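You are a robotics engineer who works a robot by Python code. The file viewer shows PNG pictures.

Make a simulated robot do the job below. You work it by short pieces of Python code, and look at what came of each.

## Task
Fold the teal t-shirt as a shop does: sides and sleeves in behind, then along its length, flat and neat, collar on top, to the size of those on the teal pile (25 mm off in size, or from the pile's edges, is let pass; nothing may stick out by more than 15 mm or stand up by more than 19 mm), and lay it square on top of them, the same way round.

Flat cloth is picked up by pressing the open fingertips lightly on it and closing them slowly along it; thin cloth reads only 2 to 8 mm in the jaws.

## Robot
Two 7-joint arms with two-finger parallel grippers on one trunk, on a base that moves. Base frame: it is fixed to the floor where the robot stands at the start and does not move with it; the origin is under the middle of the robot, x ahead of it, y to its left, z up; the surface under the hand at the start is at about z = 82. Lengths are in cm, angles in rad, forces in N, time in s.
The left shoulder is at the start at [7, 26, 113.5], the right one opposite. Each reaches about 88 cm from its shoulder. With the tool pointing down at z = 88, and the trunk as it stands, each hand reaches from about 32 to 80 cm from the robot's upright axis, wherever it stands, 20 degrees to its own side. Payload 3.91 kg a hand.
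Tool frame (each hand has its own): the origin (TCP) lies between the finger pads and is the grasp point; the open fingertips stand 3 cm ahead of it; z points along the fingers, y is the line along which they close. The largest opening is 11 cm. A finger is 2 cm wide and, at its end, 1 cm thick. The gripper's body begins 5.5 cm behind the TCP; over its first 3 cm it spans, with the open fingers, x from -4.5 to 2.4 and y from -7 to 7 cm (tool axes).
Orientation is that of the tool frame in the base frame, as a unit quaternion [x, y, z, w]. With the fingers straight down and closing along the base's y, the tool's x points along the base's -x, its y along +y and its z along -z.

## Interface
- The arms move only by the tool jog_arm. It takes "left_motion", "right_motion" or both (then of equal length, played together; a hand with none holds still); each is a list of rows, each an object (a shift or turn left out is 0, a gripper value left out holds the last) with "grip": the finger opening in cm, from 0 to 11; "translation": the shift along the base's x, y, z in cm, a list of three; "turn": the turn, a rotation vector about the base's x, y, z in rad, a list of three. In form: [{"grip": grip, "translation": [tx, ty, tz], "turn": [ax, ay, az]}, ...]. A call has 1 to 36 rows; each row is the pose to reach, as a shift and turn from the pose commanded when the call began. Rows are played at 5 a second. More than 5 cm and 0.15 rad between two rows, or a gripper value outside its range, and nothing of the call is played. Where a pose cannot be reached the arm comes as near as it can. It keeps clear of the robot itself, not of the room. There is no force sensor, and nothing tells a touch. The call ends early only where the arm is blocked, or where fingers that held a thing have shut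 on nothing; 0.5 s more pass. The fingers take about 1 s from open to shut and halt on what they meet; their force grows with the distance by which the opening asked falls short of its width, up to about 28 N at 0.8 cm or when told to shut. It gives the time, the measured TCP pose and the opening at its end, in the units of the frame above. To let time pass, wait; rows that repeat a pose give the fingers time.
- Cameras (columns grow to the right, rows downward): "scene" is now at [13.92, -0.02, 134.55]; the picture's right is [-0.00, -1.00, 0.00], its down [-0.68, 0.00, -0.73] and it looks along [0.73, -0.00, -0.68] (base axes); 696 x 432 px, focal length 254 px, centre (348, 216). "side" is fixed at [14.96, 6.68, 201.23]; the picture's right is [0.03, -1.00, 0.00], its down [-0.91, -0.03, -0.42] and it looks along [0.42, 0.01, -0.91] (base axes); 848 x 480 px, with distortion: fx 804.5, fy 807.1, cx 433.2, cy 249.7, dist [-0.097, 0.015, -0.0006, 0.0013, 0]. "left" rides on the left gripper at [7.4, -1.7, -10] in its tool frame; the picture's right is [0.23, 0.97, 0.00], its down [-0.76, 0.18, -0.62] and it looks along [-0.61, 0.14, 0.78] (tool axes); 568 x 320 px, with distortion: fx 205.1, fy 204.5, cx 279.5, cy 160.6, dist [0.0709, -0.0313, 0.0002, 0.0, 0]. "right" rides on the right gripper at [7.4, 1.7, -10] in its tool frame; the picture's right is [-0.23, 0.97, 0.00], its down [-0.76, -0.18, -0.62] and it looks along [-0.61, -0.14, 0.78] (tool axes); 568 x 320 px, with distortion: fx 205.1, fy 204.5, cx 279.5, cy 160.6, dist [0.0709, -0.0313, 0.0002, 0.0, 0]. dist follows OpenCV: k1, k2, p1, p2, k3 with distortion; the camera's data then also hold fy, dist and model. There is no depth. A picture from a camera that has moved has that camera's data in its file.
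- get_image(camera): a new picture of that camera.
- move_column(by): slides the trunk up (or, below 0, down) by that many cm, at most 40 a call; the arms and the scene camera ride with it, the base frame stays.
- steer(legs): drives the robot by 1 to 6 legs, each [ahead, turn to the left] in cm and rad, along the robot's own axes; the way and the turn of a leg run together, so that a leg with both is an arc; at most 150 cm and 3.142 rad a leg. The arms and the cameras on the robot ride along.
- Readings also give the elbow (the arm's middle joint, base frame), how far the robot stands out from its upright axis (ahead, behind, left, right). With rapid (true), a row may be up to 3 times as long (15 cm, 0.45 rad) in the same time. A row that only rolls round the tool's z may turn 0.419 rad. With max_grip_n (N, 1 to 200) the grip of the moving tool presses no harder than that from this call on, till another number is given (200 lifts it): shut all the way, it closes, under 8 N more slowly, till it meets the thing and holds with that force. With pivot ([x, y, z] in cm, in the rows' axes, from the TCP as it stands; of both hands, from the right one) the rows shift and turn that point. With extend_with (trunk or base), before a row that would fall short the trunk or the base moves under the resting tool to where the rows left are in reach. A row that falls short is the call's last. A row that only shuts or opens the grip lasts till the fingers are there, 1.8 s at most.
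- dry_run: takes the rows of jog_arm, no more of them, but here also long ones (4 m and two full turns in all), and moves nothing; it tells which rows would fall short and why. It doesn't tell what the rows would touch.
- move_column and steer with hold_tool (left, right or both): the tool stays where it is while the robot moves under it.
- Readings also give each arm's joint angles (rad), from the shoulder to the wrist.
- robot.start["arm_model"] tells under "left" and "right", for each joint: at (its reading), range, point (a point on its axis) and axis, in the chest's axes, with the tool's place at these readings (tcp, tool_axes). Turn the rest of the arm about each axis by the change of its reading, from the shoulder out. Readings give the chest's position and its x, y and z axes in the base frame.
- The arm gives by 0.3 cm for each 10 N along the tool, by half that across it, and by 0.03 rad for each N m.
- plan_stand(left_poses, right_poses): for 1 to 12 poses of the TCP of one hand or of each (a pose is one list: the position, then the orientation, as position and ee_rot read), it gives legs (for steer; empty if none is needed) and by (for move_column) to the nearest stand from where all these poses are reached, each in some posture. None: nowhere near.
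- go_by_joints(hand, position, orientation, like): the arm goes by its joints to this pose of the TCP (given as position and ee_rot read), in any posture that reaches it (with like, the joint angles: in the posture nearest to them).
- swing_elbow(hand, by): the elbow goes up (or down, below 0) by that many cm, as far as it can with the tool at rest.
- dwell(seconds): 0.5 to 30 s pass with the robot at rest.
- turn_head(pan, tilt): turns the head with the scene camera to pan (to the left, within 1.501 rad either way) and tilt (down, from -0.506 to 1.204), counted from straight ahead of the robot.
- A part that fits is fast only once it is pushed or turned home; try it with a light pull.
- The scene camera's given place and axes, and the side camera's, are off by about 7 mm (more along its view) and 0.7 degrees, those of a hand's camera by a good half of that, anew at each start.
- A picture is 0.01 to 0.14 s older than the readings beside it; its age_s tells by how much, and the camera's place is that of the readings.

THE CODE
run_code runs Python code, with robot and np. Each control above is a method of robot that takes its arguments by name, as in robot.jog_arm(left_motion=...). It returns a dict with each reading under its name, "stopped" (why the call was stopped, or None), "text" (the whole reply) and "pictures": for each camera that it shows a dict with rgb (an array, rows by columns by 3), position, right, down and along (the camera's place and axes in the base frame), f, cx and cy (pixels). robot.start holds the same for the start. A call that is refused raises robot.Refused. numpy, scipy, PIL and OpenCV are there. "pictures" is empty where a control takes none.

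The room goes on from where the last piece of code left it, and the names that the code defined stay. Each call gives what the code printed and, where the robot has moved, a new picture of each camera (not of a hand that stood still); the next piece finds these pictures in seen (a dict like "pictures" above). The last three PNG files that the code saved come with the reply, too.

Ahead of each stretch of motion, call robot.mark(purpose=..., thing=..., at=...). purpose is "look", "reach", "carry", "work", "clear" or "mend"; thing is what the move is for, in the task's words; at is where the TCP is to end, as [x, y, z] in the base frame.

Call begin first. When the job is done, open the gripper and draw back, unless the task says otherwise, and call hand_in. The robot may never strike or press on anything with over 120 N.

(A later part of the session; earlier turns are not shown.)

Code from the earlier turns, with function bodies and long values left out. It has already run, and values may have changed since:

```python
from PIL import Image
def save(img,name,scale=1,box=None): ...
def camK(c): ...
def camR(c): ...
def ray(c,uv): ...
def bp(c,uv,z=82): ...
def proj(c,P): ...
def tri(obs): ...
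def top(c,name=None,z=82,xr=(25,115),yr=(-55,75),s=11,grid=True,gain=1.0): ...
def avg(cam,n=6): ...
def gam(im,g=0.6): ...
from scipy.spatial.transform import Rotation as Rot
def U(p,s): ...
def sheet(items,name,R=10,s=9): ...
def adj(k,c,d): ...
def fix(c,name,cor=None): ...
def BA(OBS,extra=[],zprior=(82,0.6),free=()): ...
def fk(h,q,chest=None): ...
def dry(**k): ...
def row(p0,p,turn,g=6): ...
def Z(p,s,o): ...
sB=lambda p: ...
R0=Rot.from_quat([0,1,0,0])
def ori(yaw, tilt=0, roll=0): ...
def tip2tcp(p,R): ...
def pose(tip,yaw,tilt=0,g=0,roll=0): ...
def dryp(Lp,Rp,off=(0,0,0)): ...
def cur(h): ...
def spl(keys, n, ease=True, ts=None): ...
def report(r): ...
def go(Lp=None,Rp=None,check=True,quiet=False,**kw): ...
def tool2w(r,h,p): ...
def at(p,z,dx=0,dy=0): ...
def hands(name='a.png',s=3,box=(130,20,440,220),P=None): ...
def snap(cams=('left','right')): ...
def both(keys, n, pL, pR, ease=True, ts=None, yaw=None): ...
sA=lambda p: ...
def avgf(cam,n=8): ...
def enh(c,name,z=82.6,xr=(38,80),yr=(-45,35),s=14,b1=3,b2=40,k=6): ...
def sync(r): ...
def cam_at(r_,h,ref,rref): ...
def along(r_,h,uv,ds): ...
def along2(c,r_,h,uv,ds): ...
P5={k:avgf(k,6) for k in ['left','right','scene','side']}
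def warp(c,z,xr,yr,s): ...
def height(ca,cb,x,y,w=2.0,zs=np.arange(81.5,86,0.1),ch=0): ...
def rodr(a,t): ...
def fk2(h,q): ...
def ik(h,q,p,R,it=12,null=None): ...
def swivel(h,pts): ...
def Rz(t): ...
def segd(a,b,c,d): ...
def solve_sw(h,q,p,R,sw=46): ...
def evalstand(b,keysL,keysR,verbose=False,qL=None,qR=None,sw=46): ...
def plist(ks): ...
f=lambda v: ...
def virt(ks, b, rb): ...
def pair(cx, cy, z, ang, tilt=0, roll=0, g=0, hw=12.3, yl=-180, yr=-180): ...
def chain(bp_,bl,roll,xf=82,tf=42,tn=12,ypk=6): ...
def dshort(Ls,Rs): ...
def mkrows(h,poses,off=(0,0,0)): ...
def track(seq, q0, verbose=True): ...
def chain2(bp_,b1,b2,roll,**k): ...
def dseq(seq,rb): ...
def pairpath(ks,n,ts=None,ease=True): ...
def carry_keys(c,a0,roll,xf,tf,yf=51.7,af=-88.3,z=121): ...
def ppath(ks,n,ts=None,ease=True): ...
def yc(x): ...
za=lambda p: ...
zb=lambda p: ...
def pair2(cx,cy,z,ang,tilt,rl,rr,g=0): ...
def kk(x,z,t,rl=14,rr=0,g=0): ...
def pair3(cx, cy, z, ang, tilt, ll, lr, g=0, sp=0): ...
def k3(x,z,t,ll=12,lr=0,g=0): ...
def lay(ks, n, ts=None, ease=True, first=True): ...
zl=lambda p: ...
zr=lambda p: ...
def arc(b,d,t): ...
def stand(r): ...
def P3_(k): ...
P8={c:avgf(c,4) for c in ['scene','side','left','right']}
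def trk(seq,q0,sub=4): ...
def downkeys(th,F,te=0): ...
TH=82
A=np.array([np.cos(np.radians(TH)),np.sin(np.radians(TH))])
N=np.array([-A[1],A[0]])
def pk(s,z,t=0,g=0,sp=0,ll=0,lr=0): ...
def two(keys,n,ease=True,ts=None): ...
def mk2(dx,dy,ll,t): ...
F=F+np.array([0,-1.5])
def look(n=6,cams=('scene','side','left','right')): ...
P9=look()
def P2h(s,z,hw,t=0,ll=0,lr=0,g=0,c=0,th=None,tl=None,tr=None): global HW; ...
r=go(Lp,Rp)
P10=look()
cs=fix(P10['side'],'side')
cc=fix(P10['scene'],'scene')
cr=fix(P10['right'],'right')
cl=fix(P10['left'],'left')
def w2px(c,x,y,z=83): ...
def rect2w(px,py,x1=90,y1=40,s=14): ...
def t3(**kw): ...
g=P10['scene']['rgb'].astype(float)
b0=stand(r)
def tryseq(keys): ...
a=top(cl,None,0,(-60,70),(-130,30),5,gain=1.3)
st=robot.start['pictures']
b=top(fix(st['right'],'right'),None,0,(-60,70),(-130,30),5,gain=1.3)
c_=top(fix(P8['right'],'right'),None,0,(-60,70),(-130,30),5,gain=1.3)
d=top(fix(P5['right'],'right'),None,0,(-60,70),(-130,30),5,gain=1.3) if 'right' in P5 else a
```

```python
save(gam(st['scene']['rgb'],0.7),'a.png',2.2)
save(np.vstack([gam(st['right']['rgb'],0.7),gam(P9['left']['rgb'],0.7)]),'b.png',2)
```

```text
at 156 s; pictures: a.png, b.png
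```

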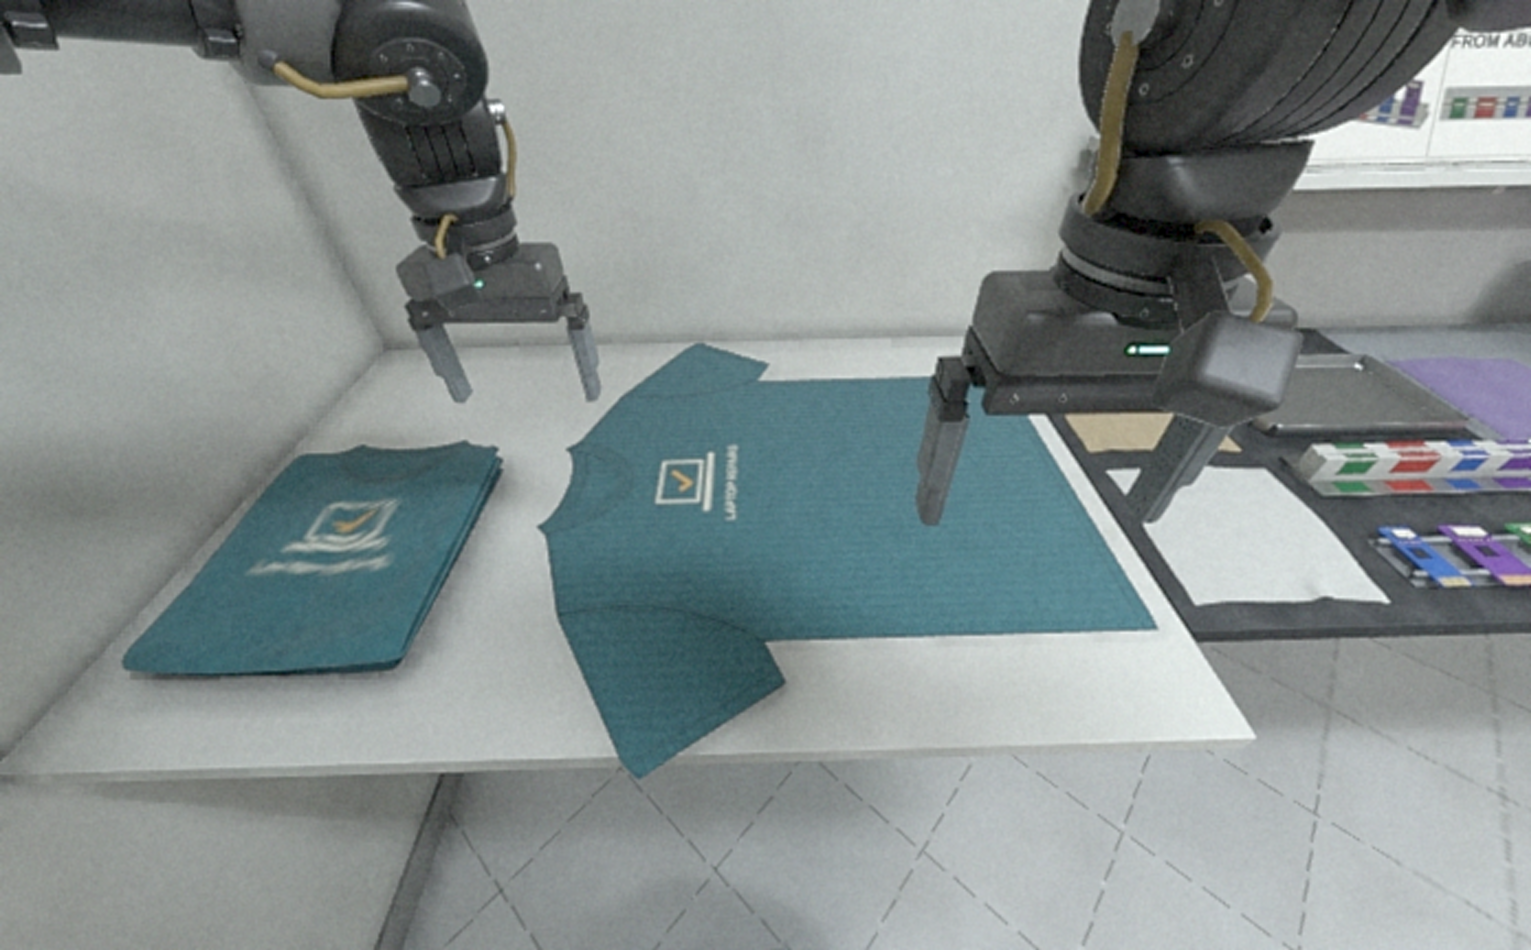

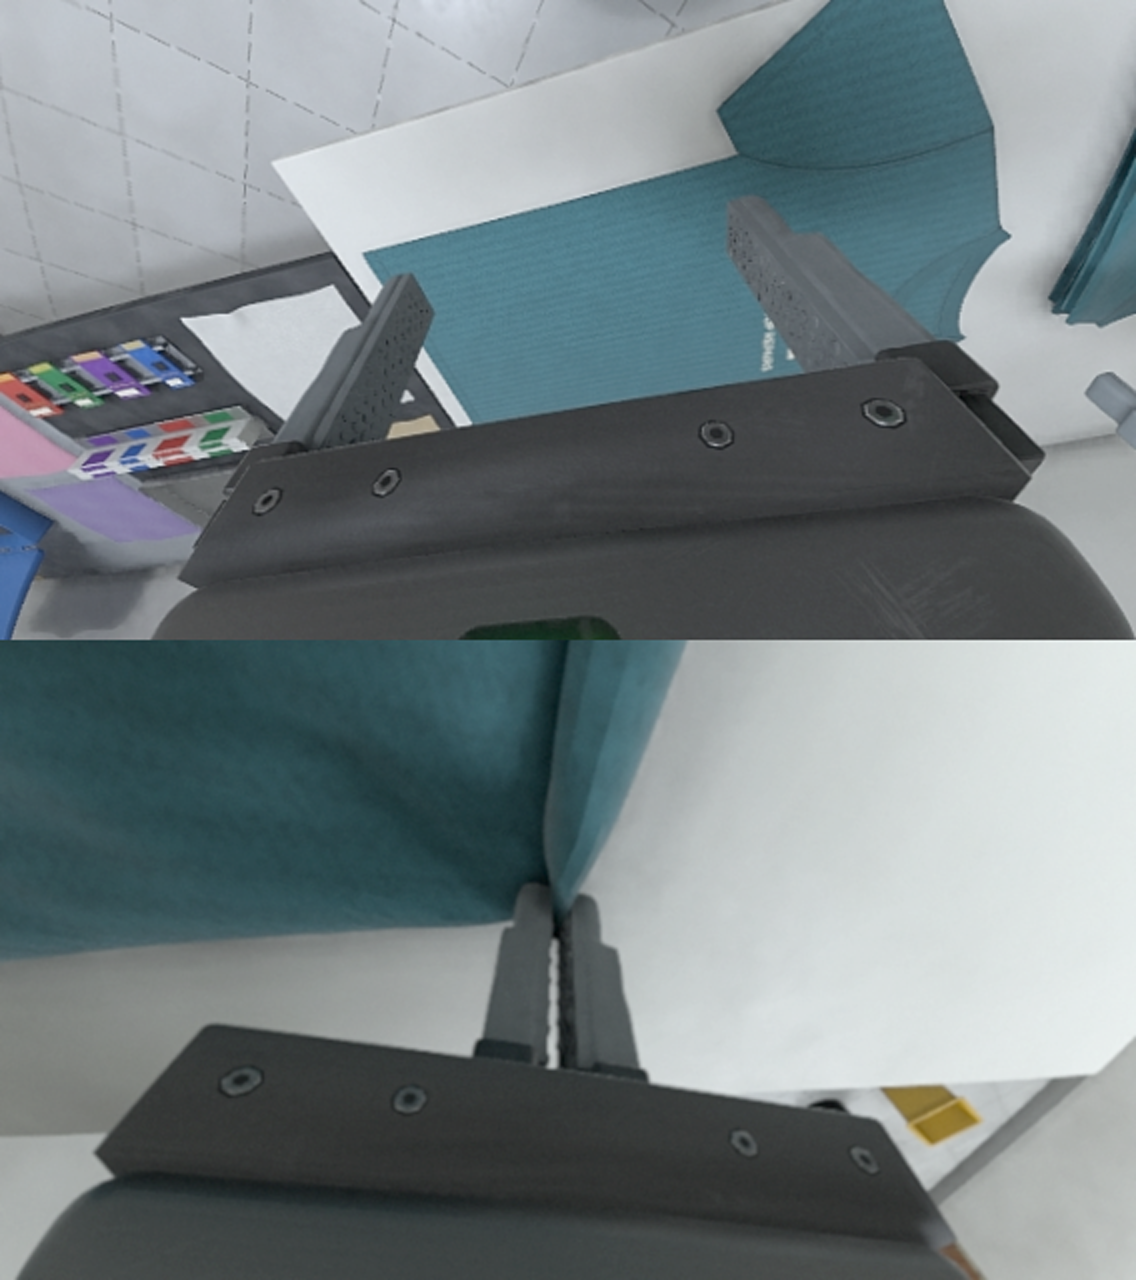

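```python
b0=stand(r)
legs=[[0,1.3],[-16.5,0],[2.5,-0.86]]
B=b0
for l in legs: B=arc(B,*l); print(np.round(B,1))
B=B[:3]+(-10,)
tgt=P2h(21,93,15,lr=-12,g=5,c=1); tgt[1]=P2h(17,93,10,lr=-12,g=5)[1]
v=[virt([k],B,r)[0] for k in tgt]; print(v[0][0],v[1][0])
Lp=spl([cur('left'),v[0]],10); Rp=spl([cur('right'),v[1]],10)
E,w,o=trk([(a,b,b0[:3]+(26,)) for a,b in zip(Lp,Rp)],r,2); print(E.max(),w)
W=o[-1][1]
for h in W: print(h,np.hypot(W[h][:,0]-b0[0],W[h][:,1]-b0[1]).round(0))
print(dshort(Lp,Rp))
```

```text
[16.8  1.5 93.2  0. ]
[ 17.7 -15.   93.2   0. ]
[ 18.6 -12.7  43.9   0. ]
[ 57.21  18.09 106.  ] [ 76.26   0.85 105.93]
0.014736005515032223 55.22529155192977
left [20. 27. 32. 51. 44. 44. 44. 44.]
right [20. 27. 35. 56. 56. 56. 57. 59.]
every row is in reach
at 156 s; pictures: scene, side
```

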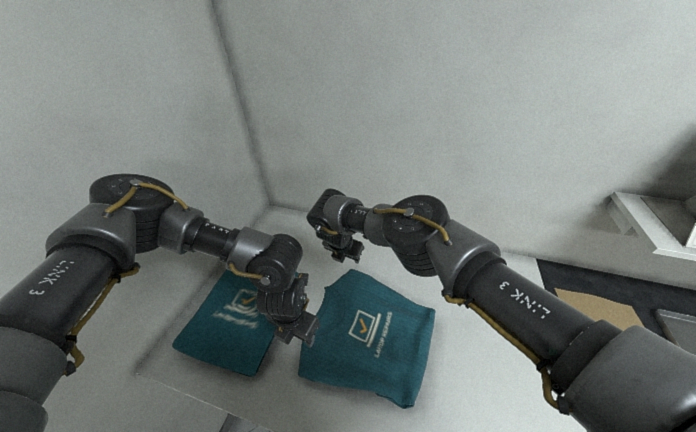

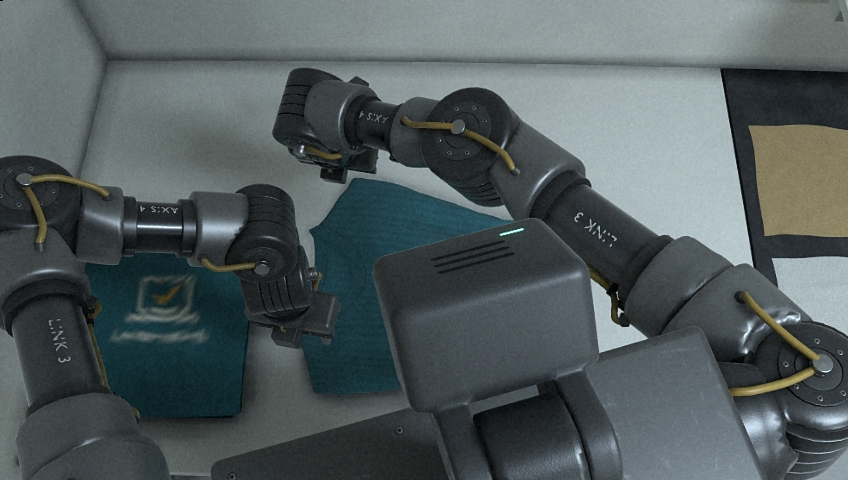

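```python
r=go(Lp,Rp,quiet=True)
r=robot.steer(legs=[[-2.5,1.33],[-16,0],[3.5,-0.89]]); print(r['stopped'],r['robot x, y, heading'],r['stands out']); sync(r)
r=robot.move_column(by=-10); sync(r); report(r)
```

```text
None [18.07, -13.32, 0.778] [61.0, 28.0, 33.0, 42.0]
t 167.4 stopped None
left tcp [46.7  19.65 95.98] tip [46.71 19.64 92.98] err [0. 0. 0.] rot [0. 0. 0.] g 4.96 q [1.656, 0.052, -1.939, 1.841, -1.196, -0.012, -0.696] elbow [32.4, 36.2, 131.2]
right tcp [71.43 12.62 95.98] tip [72.06 12.55 93.05] err [0. 0. 0.] rot [0. 0. 0.] g 4.96 q [1.669, 0.295, -2.012, 1.602, -1.278, -0.093, 0.634] elbow [73.5, -6.8, 131.3]
base [18.08, -13.32, 0.78] chest [18.06, -13.2, 129.05] out [61.0, 28.0, 33.0, 42.0]
at 167 s; pictures: scene, right, left, side
```

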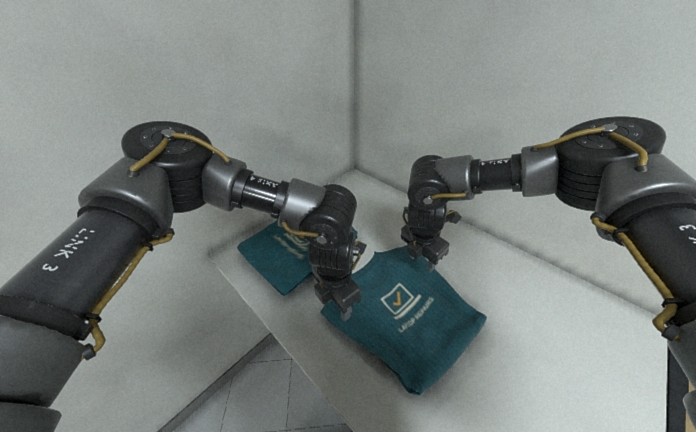

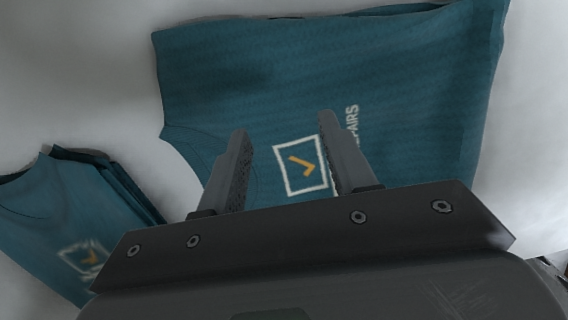

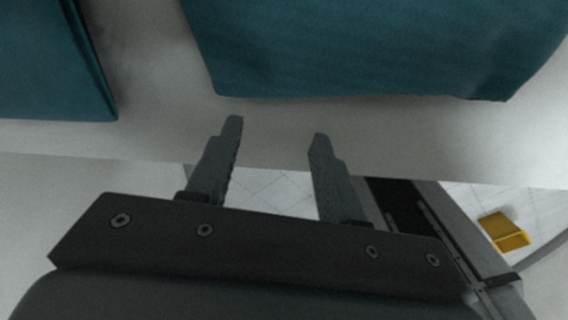

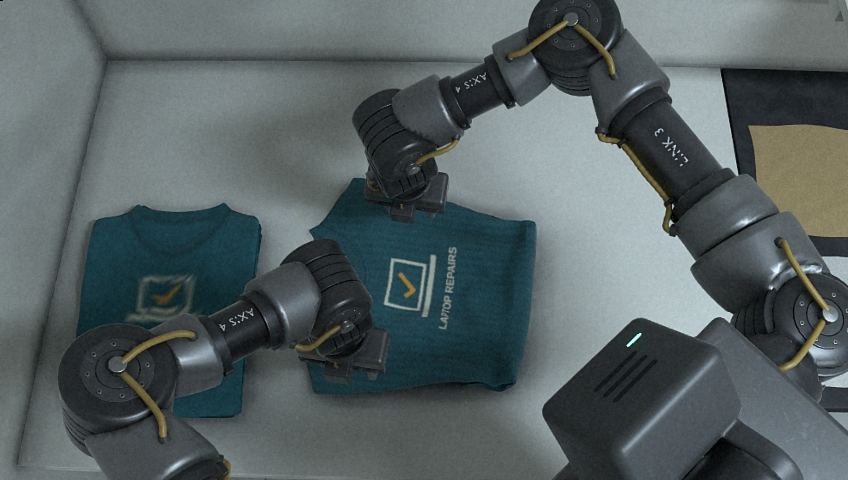

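```python
def cams(P): 
    global cs,cc,cr,cl
    cs=fix(P['side'],'side'); cc=fix(P['scene'],'scene'); cr=fix(P['right'],'right'); cl=fix(P['left'],'left')
def quad(z=83,xr=(38,90),yr=(-14,40),s=14,gain=1.7,name='a.png',which=None):
    ims=[top(c,None,z,xr,yr,s,gain=gain) for c in (which or (cc,cr,cl,cs))]
    if len(ims)==4: Image.fromarray(np.vstack([np.hstack(ims[:2]),np.hstack(ims[2:])])).save(name)
    else: Image.fromarray(np.hstack(ims)).save(name)
P11=look(); cams(P11); quad(82.8)
```

```text
at 167 s; pictures: a.png
```

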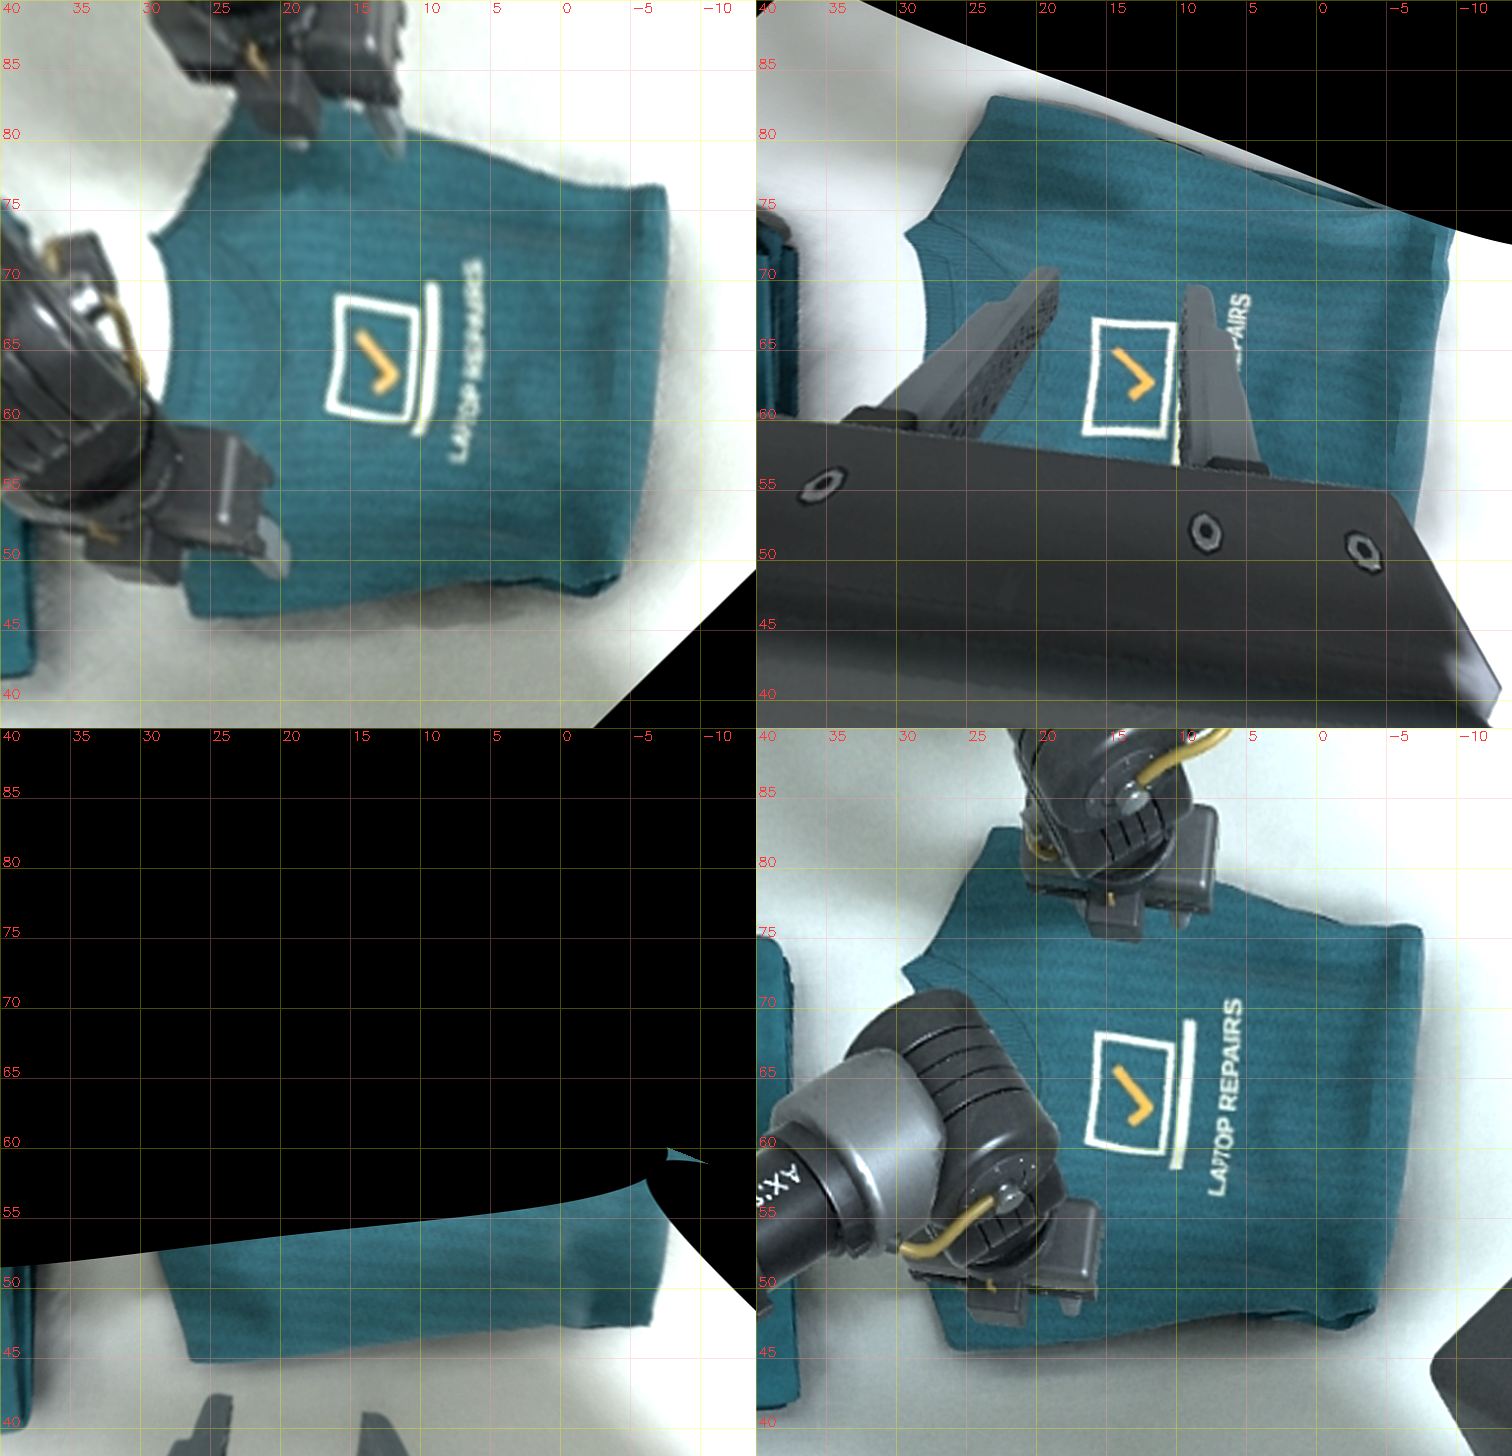

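```python
def hp(x,y,z,g=0,ang=None,t=0,l=0):
    # fingertip pose: closing along the strip (ang+90); t>0 fingers toward the hem side (+A), l>0 fingers toward the robot (+N)
    ang=TH-90 if ang is None else ang
    R=Rz(ang+90)*Rot.from_euler('y',-t,degrees=True)*Rot.from_euler('x',l,degrees=True)*Rz(-270)*R0
    return (tip2tcp((x,y,z),R),R,g)
pl=(46.9,23.3); pr=(81.5,20.6)
Lp=spl([cur('left'),hp(*pl,87.5,5,ang=0),hp(*pl,83.2,5,ang=0)],10)+[hp(*pl,z,5,ang=0) for z in (82.7,82.35)]
Rp=spl([cur('right'),hp(*pr,87.5,5,l=-15),hp(*pr,83.4,5,l=-15)],10)+[hp(*pr,z,5,l=-15) for z in (82.9,82.55)]
robot.mark(purpose='mend',thing='teal t-shirt: pinch both shoulder corners',at=[46.9,23.3,85.3])
r=go(Lp,Rp)
P=look(4,('left','right')); hands('a.png',s=3,box=(150,40,430,230),P=P)
```

```text
t 170.0 stopped None
left tcp [46.98 23.27 85.56] tip [47.   23.27 82.56] err [ 0.08 -0.03  0.21] rot [ 0.   -0.34  0.  ] g 4.96 q [1.457, 0.079, -2.051, 1.606, -1.082, -0.131, -0.827] elbow [31.4, 36.8, 123.3]
right tcp [80.72 20.71 85.7 ] tip [81.48 20.6  82.8 ] err [-0.01  0.    0.25] rot [-0.07  0.26 -0.11] g 5.0 q [1.389, -0.049, -2.232, 0.538, -1.072, 0.178, 0.108] elbow [64.5, 2.0, 120.4]
base [18.08, -13.32, 0.78] chest [17.98, -13.25, 129.07] out [74.0, 28.0, 33.0, 33.0]
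at 170 s; pictures: scene, right, left, side, a.png
```

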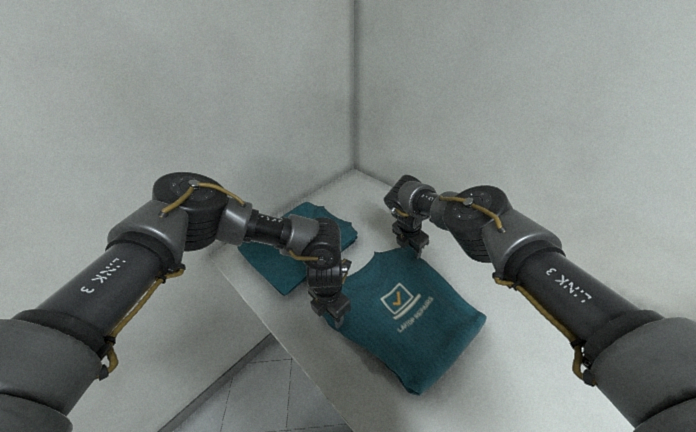

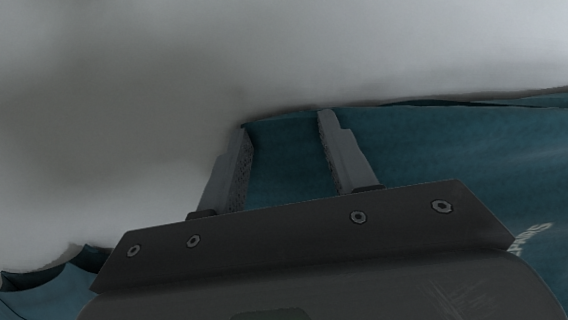

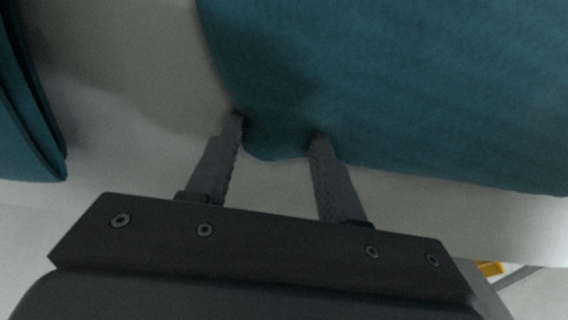

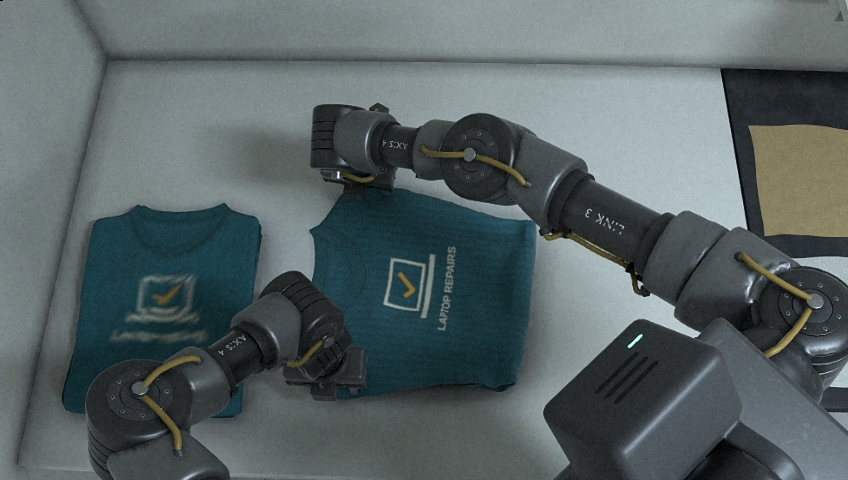

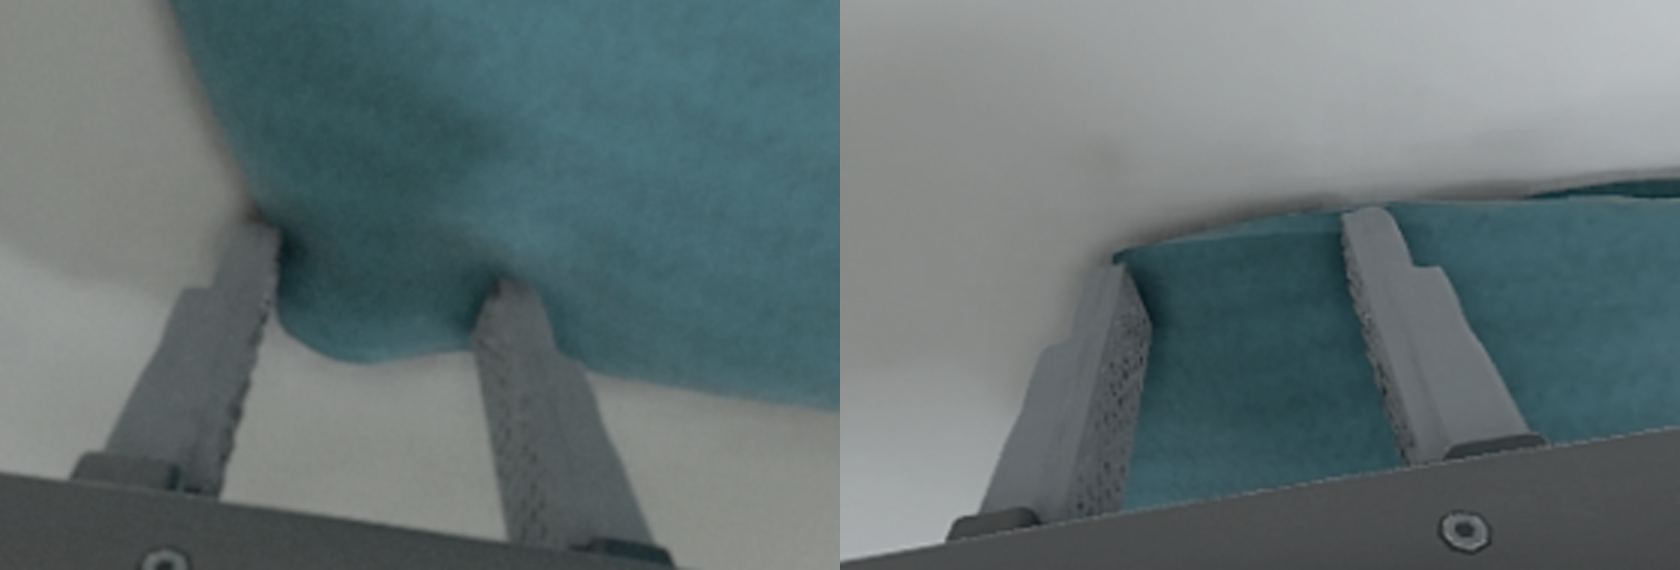

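```python
def closing(h,gs): 
    p,R,_=cur(h); return [(p,R,g) for g in gs]
gs=[4.4,3.8,3.2,2.6,2.0,1.4,0.0]
r=go(closing('left',gs),closing('right',gs),check=False)
Lp=spl([cur('left'),hp(47.2,22.5,86,0,ang=0),hp(47.5,20,91,0,ang=0)],6); Rp=spl([cur('right'),hp(81,19.8,86.2,0,l=-15),hp(80.3,17,91,0,l=-15)],6)
r=go(Lp,Rp)
P=look(4); hands('a.png',s=2,box=(60,0,500,260),P=P); save(gam(P['scene']['rgb']),'b.png',5,(290,220,500,400))
```

```text
t 177.9 stopped None
left tcp [47.01 23.17 85.57] tip [47.02 23.18 82.57] err [ 0.11 -0.13  0.22] rot [ 0.11 -0.23 -0.23] g 0.88 q [1.457, 0.075, -2.051, 1.606, -1.084, -0.133, -0.827] elbow [31.5, 36.7, 123.3]
right tcp [80.75 20.7  85.65] tip [81.52 20.59 82.75] err [ 0.02 -0.01  0.2 ] rot [-0.12  0.03  0.12] g 0.75 q [1.389, -0.049, -2.231, 0.538, -1.07, 0.173, 0.105] elbow [64.5, 2.0, 120.4]
base [18.08, -13.32, 0.78] chest [18.0, -13.28, 129.05] out [74.0, 28.0, 33.0, 33.0]
t 179.6 stopped None
left tcp [47.53 19.98 93.92] tip [47.53 20.   90.92] err [ 0.03 -0.02 -0.08] rot [ 0.34  0.   -0.23] g 0.82 q [1.597, 0.042, -1.934, 1.772, -1.216, -0.049, -0.635] elbow [32.8, 36.0, 129.0]
right tcp [79.56 17.1  93.85] tip [80.33 16.99 90.95] err [ 0.03 -0.01 -0.05] rot [-0.12  0.03  0.12] g 0.68 q [1.609, 0.185, -2.098, 1.124, -1.196, 0.003, 0.321] elbow [71.2, -3.4, 129.0]
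base [18.08, -13.32, 0.78] chest [18.12, -13.15, 129.06] out [70.0, 28.0, 33.0, 39.0]
at 180 s; pictures: scene, right, left, side, a.png, b.png
```

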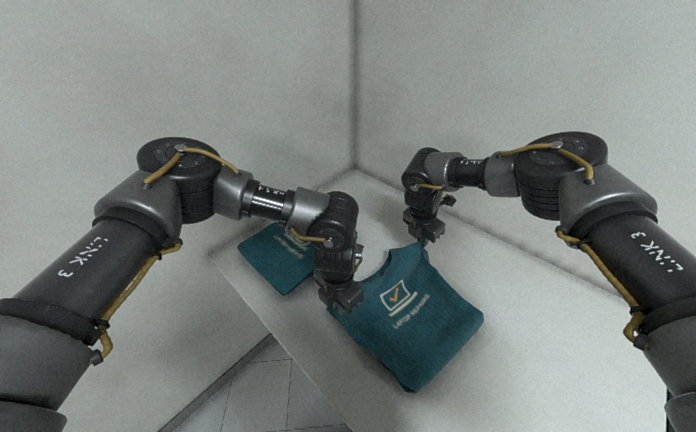

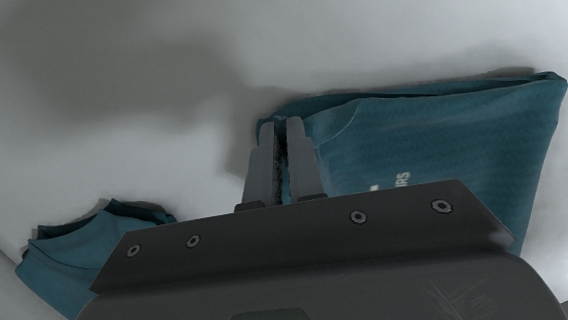

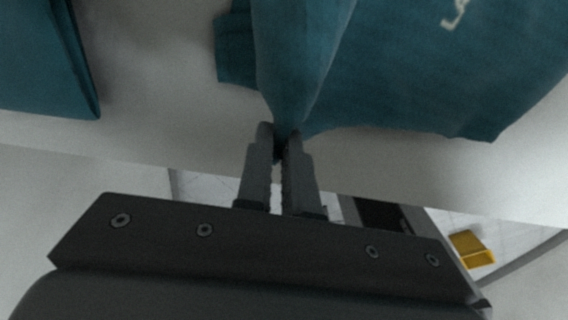

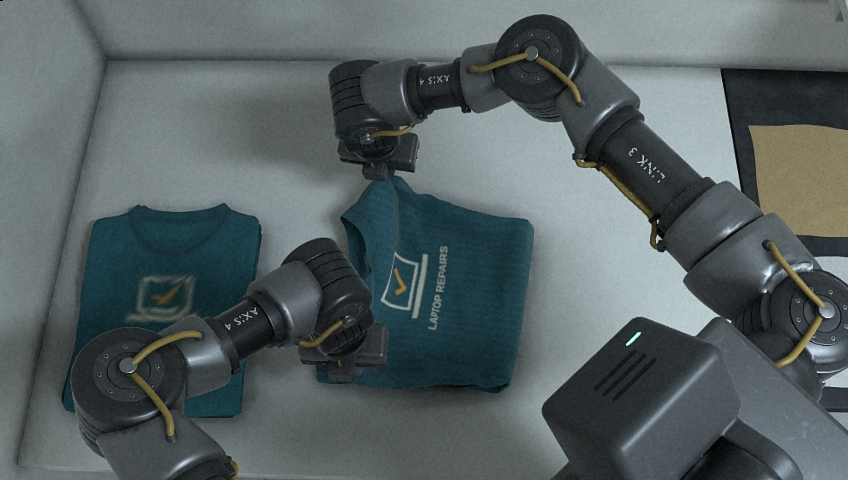

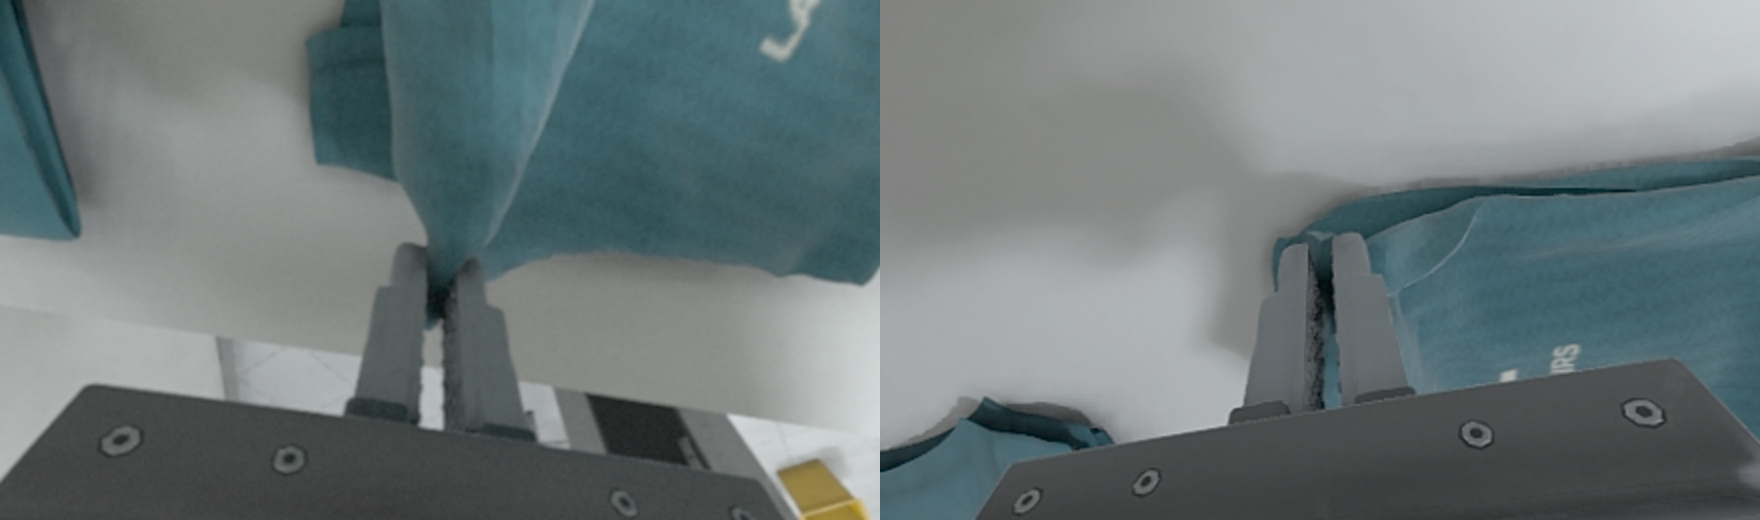

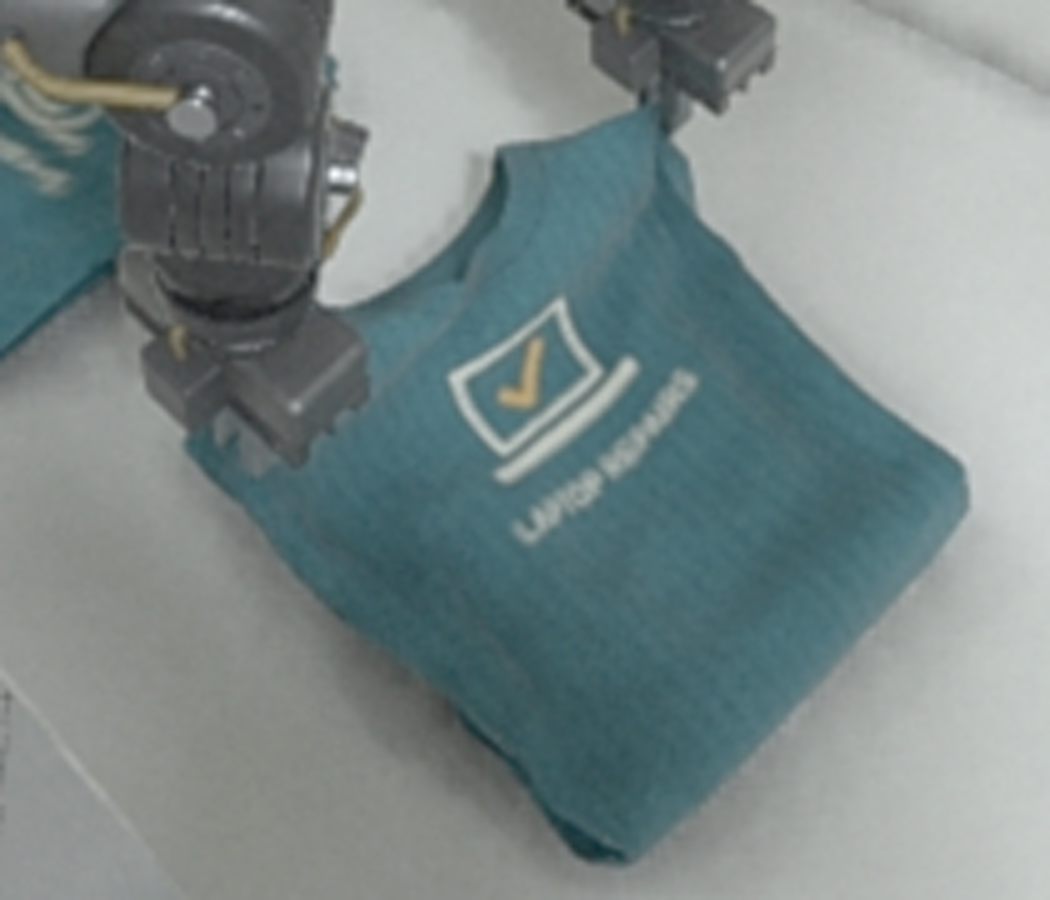

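```python
def Q(s,z,hw,ll=0,lr=-15,t=0,g=0,c=0,al=None,ar=None):
    p=F+s*A+c*N
    return [hp(*(p+hw*N),z,g,ang=al,t=t,l=ll),hp(*(p-hw*N),z,g,ang=ar,t=t,l=lr)]
b0=stand(r)
for l1,l2,s1,s2 in [((-5,-0.5),(-7,-0.45),8,-15),((-6,-0.5),(-7,-0.45),6,-16),((-6,-0.45),(-7,-0.5),8,-14),((-7,-0.55),(-6,-0.42),6,-17)]:
    H2=arc(b0,*l1); H1=arc(H2,*l2)
    zf=lambda s: np.interp(s,[-33,-26,-15,-4,6,14,22],[83.5,89,99,105,102,97,91])
    keys=[(Q(14,zf(14),16.5),b0),(Q(s1,zf(s1),16.5),b0),(Q(s1,zf(s1),16.5),H2),(Q(-4,105,16.5,lr=-18),H2),(Q(s2,zf(s2),16.5,lr=-22),H2),(Q(s2,zf(s2),16.5,lr=-22),H1),(Q(-26,89,17,lr=-22),H1),(Q(-34,83.5,17.3,lr=-22),H1)]
    print(l1,l2,np.round(H2,1),np.round(H1,1),tryseq(keys))
```

```text
(-5, -0.5) (-7, -0.45) [ 13.8 -15.8  16.    0. ] [  6.9 -16.2  -9.7   0. ] every row is in reach
(-6, -0.5) (-7, -0.45) [ 13.  -16.3  16.    0. ] [  6.  -16.7  -9.7   0. ] every row is in reach
(-6, -0.45) (-7, -0.5) [ 13.  -16.5  18.9   0. ] [  6.1 -17.   -9.7   0. ] right: row 6 (row 6: joint 2 at its end; short by 0.8 cm and 0.017 
(-7, -0.55) (-6, -0.42) [ 12.  -16.7  13.2   0. ] [  6.1 -16.8 -10.9   0. ] every row is in reach
at 180 s; pictures: scene, side
```

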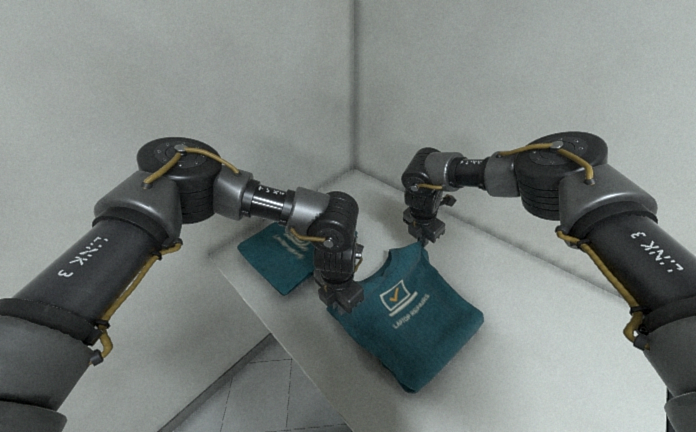

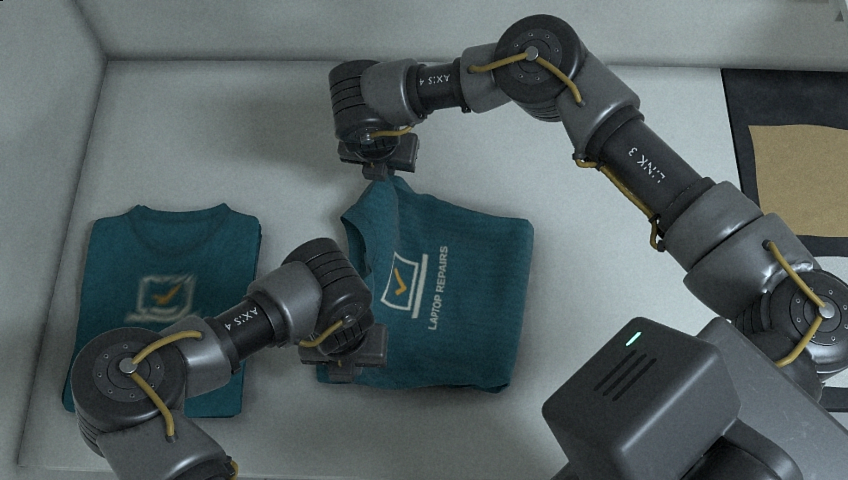

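```python
robot.mark(purpose='mend',thing='teal t-shirt: open the top half to lie face down',at=[39,-34,86.5])
r=go(*two([Q(14,99,16.8,al=-4),Q(6,104.5,16.8)],9),quiet=True)
r=robot.steer(legs=[[-6,-0.5]],hold_tool='both'); print(r['stopped'],r['robot x, y, heading']); sync(r)
r=go(*two([Q(-4,107,16.8,lr=-18),Q(-16,100.5,16.8,lr=-22)],10))
P=look(4); save(gam(P['side']['rgb']),'a.png',2.2,(230,100,700,480)); save(gam(P['scene']['rgb']),'b.png',3.6,(200,160,560,432))
```

```text
None [12.71, -16.26, 0.279]
t 190.3 stopped None
left tcp [ 42.17 -17.02 103.47] tip [ 42.16 -17.03 100.47] err [ 0.03 -0.01 -0.03] rot [-0.21  0.24 -0.14] g 0.82 q [1.876, -0.361, -1.778, 2.021, -1.157, 0.124, 0.393] elbow [48.7, 4.0, 138.9]
right tcp [ 74.32 -21.52 103.24] tip [ 75.44 -21.69 100.46] err [ 0.02  0.01 -0.04] rot [-0.16 -0.07 -0.21] g 0.68 q [1.894, 0.363, -2.149, 1.829, -1.159, -0.19, 0.269] elbow [63.3, -40.5, 139.1]
base [12.71, -16.26, 0.28] chest [12.88, -16.17, 129.2] out [62.0, 28.0, 33.0, 44.0]
at 191 s; pictures: scene, right, left, side, a.png, b.png
```

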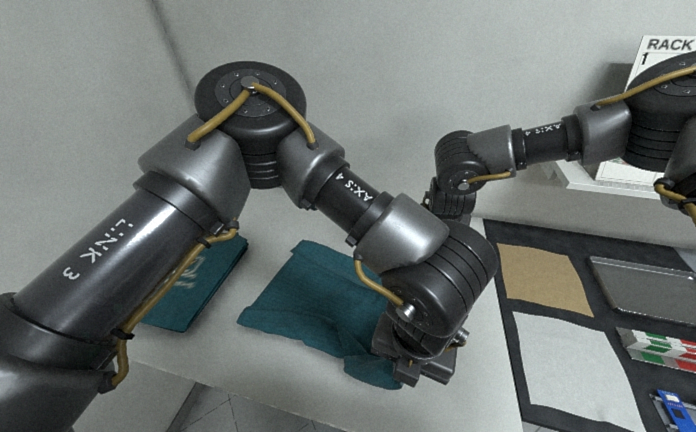

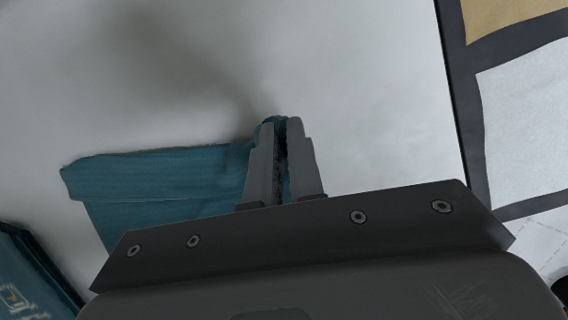

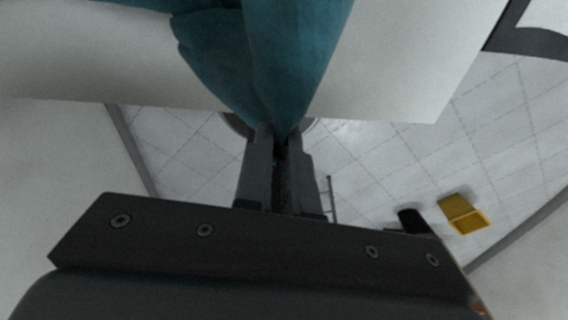

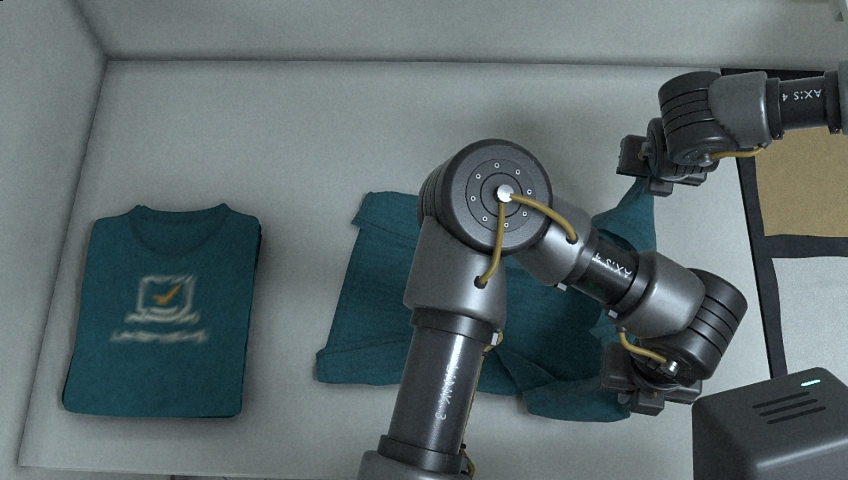

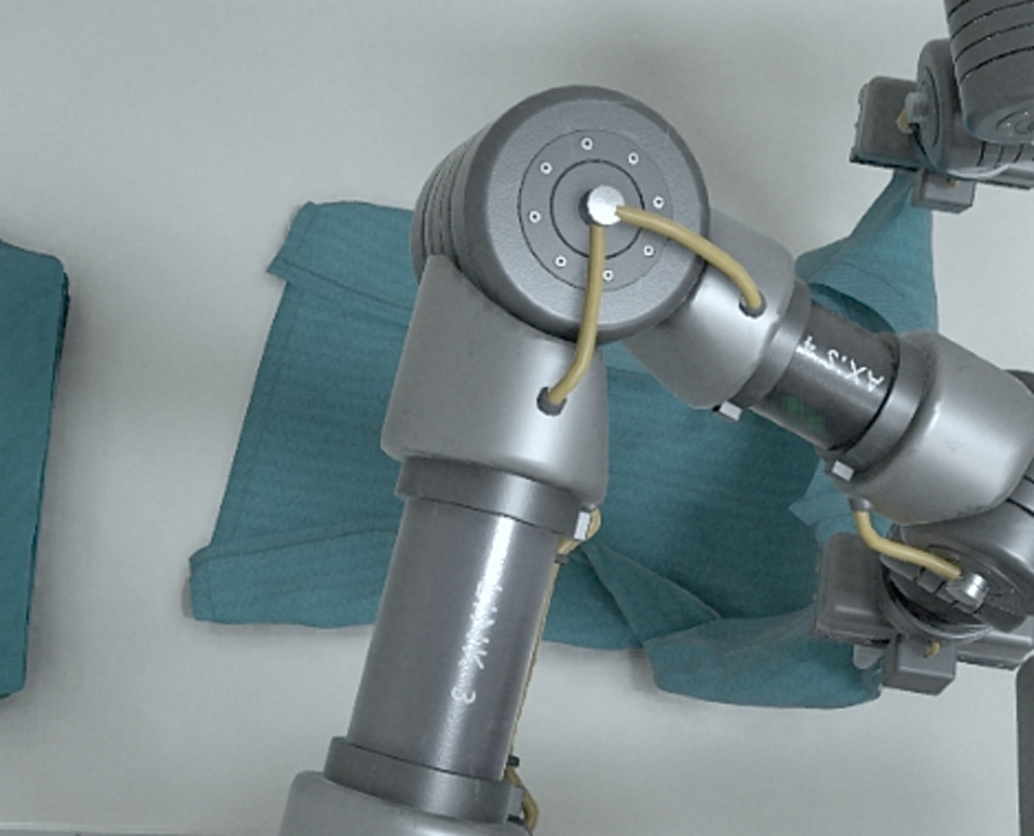

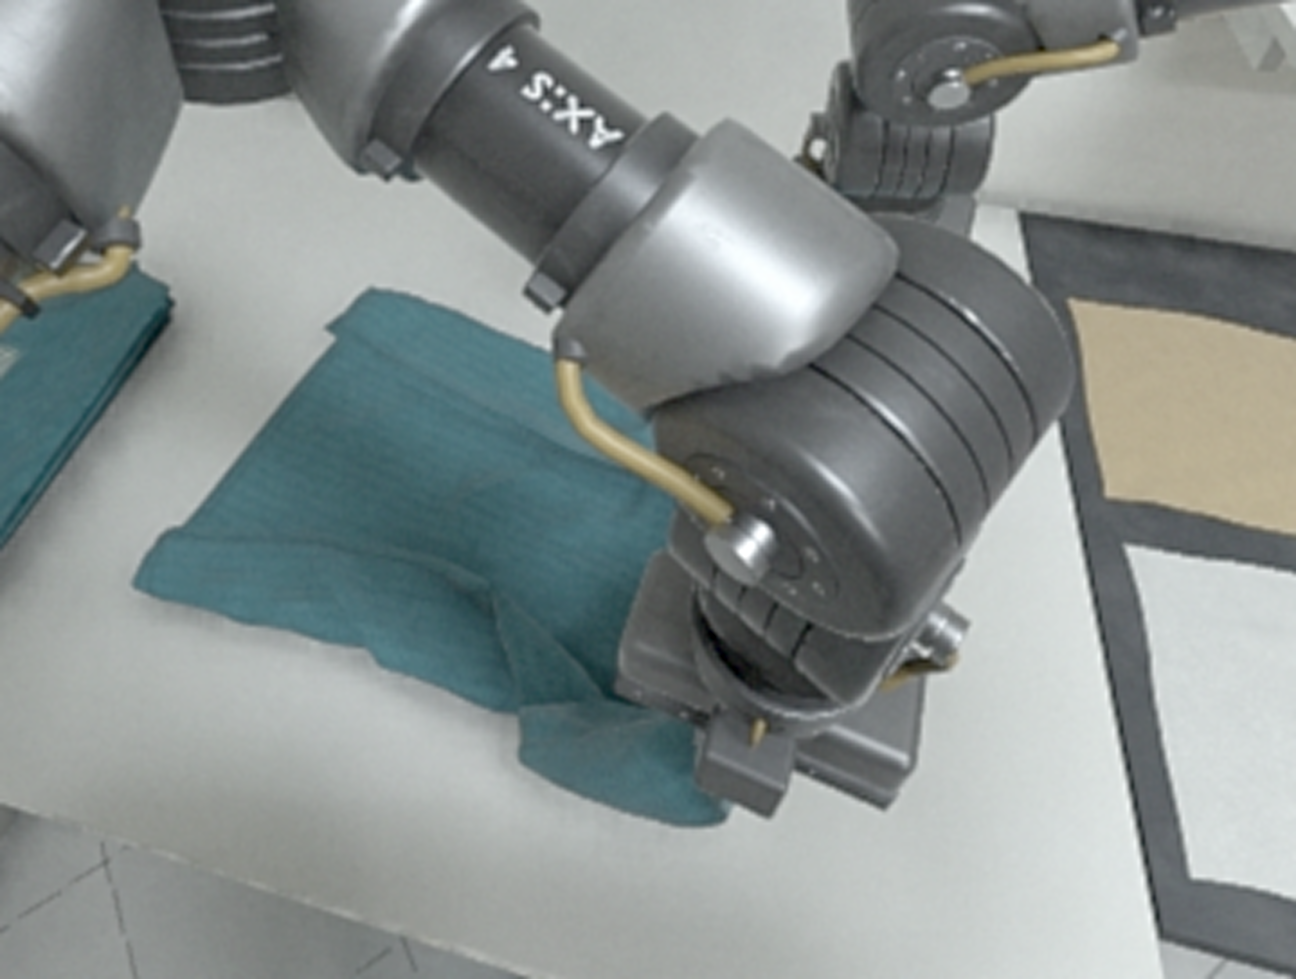

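```python
cams(P); print(bp(cs,[(230+240/2.2,100+420/2.2),(230+195/2.2,100+618/2.2),(230+305/2.2,100+205/2.2)],82.3))
r=robot.steer(legs=[[-7,-0.47]],hold_tool='both'); print(r['stopped'],r['robot x, y, heading']); sync(r)
ks=[Q(-24,93.5,17,lr=-22),Q(-31,87,17.2,lr=-22),Q(-34.5,83.6,17.3,lr=-22)]
r=go(*two(ks,11))
P=look(4); save(gam(P['side']['rgb']),'a.png',2.2,(280,100,800,480)); save(gam(P['scene']['rgb']),'b.png',3.6,(120,160,560,432))
```

```text
[[62.48 23.77 82.3 ]
 [47.68 25.65 82.3 ]
 [80.29 20.31 82.3 ]]
None [6.6, -16.89, -0.146]
t 199.1 stopped None
left tcp [ 39.04 -35.25  86.64] tip [ 39.05 -35.26  83.64] err [-0.03  0.01  0.04] rot [-0.12 -0.11 -0.14] g 0.82 q [1.312, -0.408, -1.888, 1.375, -1.314, -0.192, 0.229] elbow [46.7, -14.1, 119.6]
right tcp [ 72.19 -39.89  86.38] tip [ 73.31 -40.05  83.6 ] err [-0.03  0.03 -0.  ] rot [-0.05 -0.08 -0.19] g 0.68 q [1.47, 0.119, -2.168, 1.068, -0.785, -0.145, -0.532] elbow [46.7, -50.7, 123.6]
base [6.6, -16.89, -0.146] chest [6.73, -16.59, 129.08] out [73.0, 28.0, 34.0, 36.0]
at 199 s; pictures: scene, right, left, side, a.png, b.png
```

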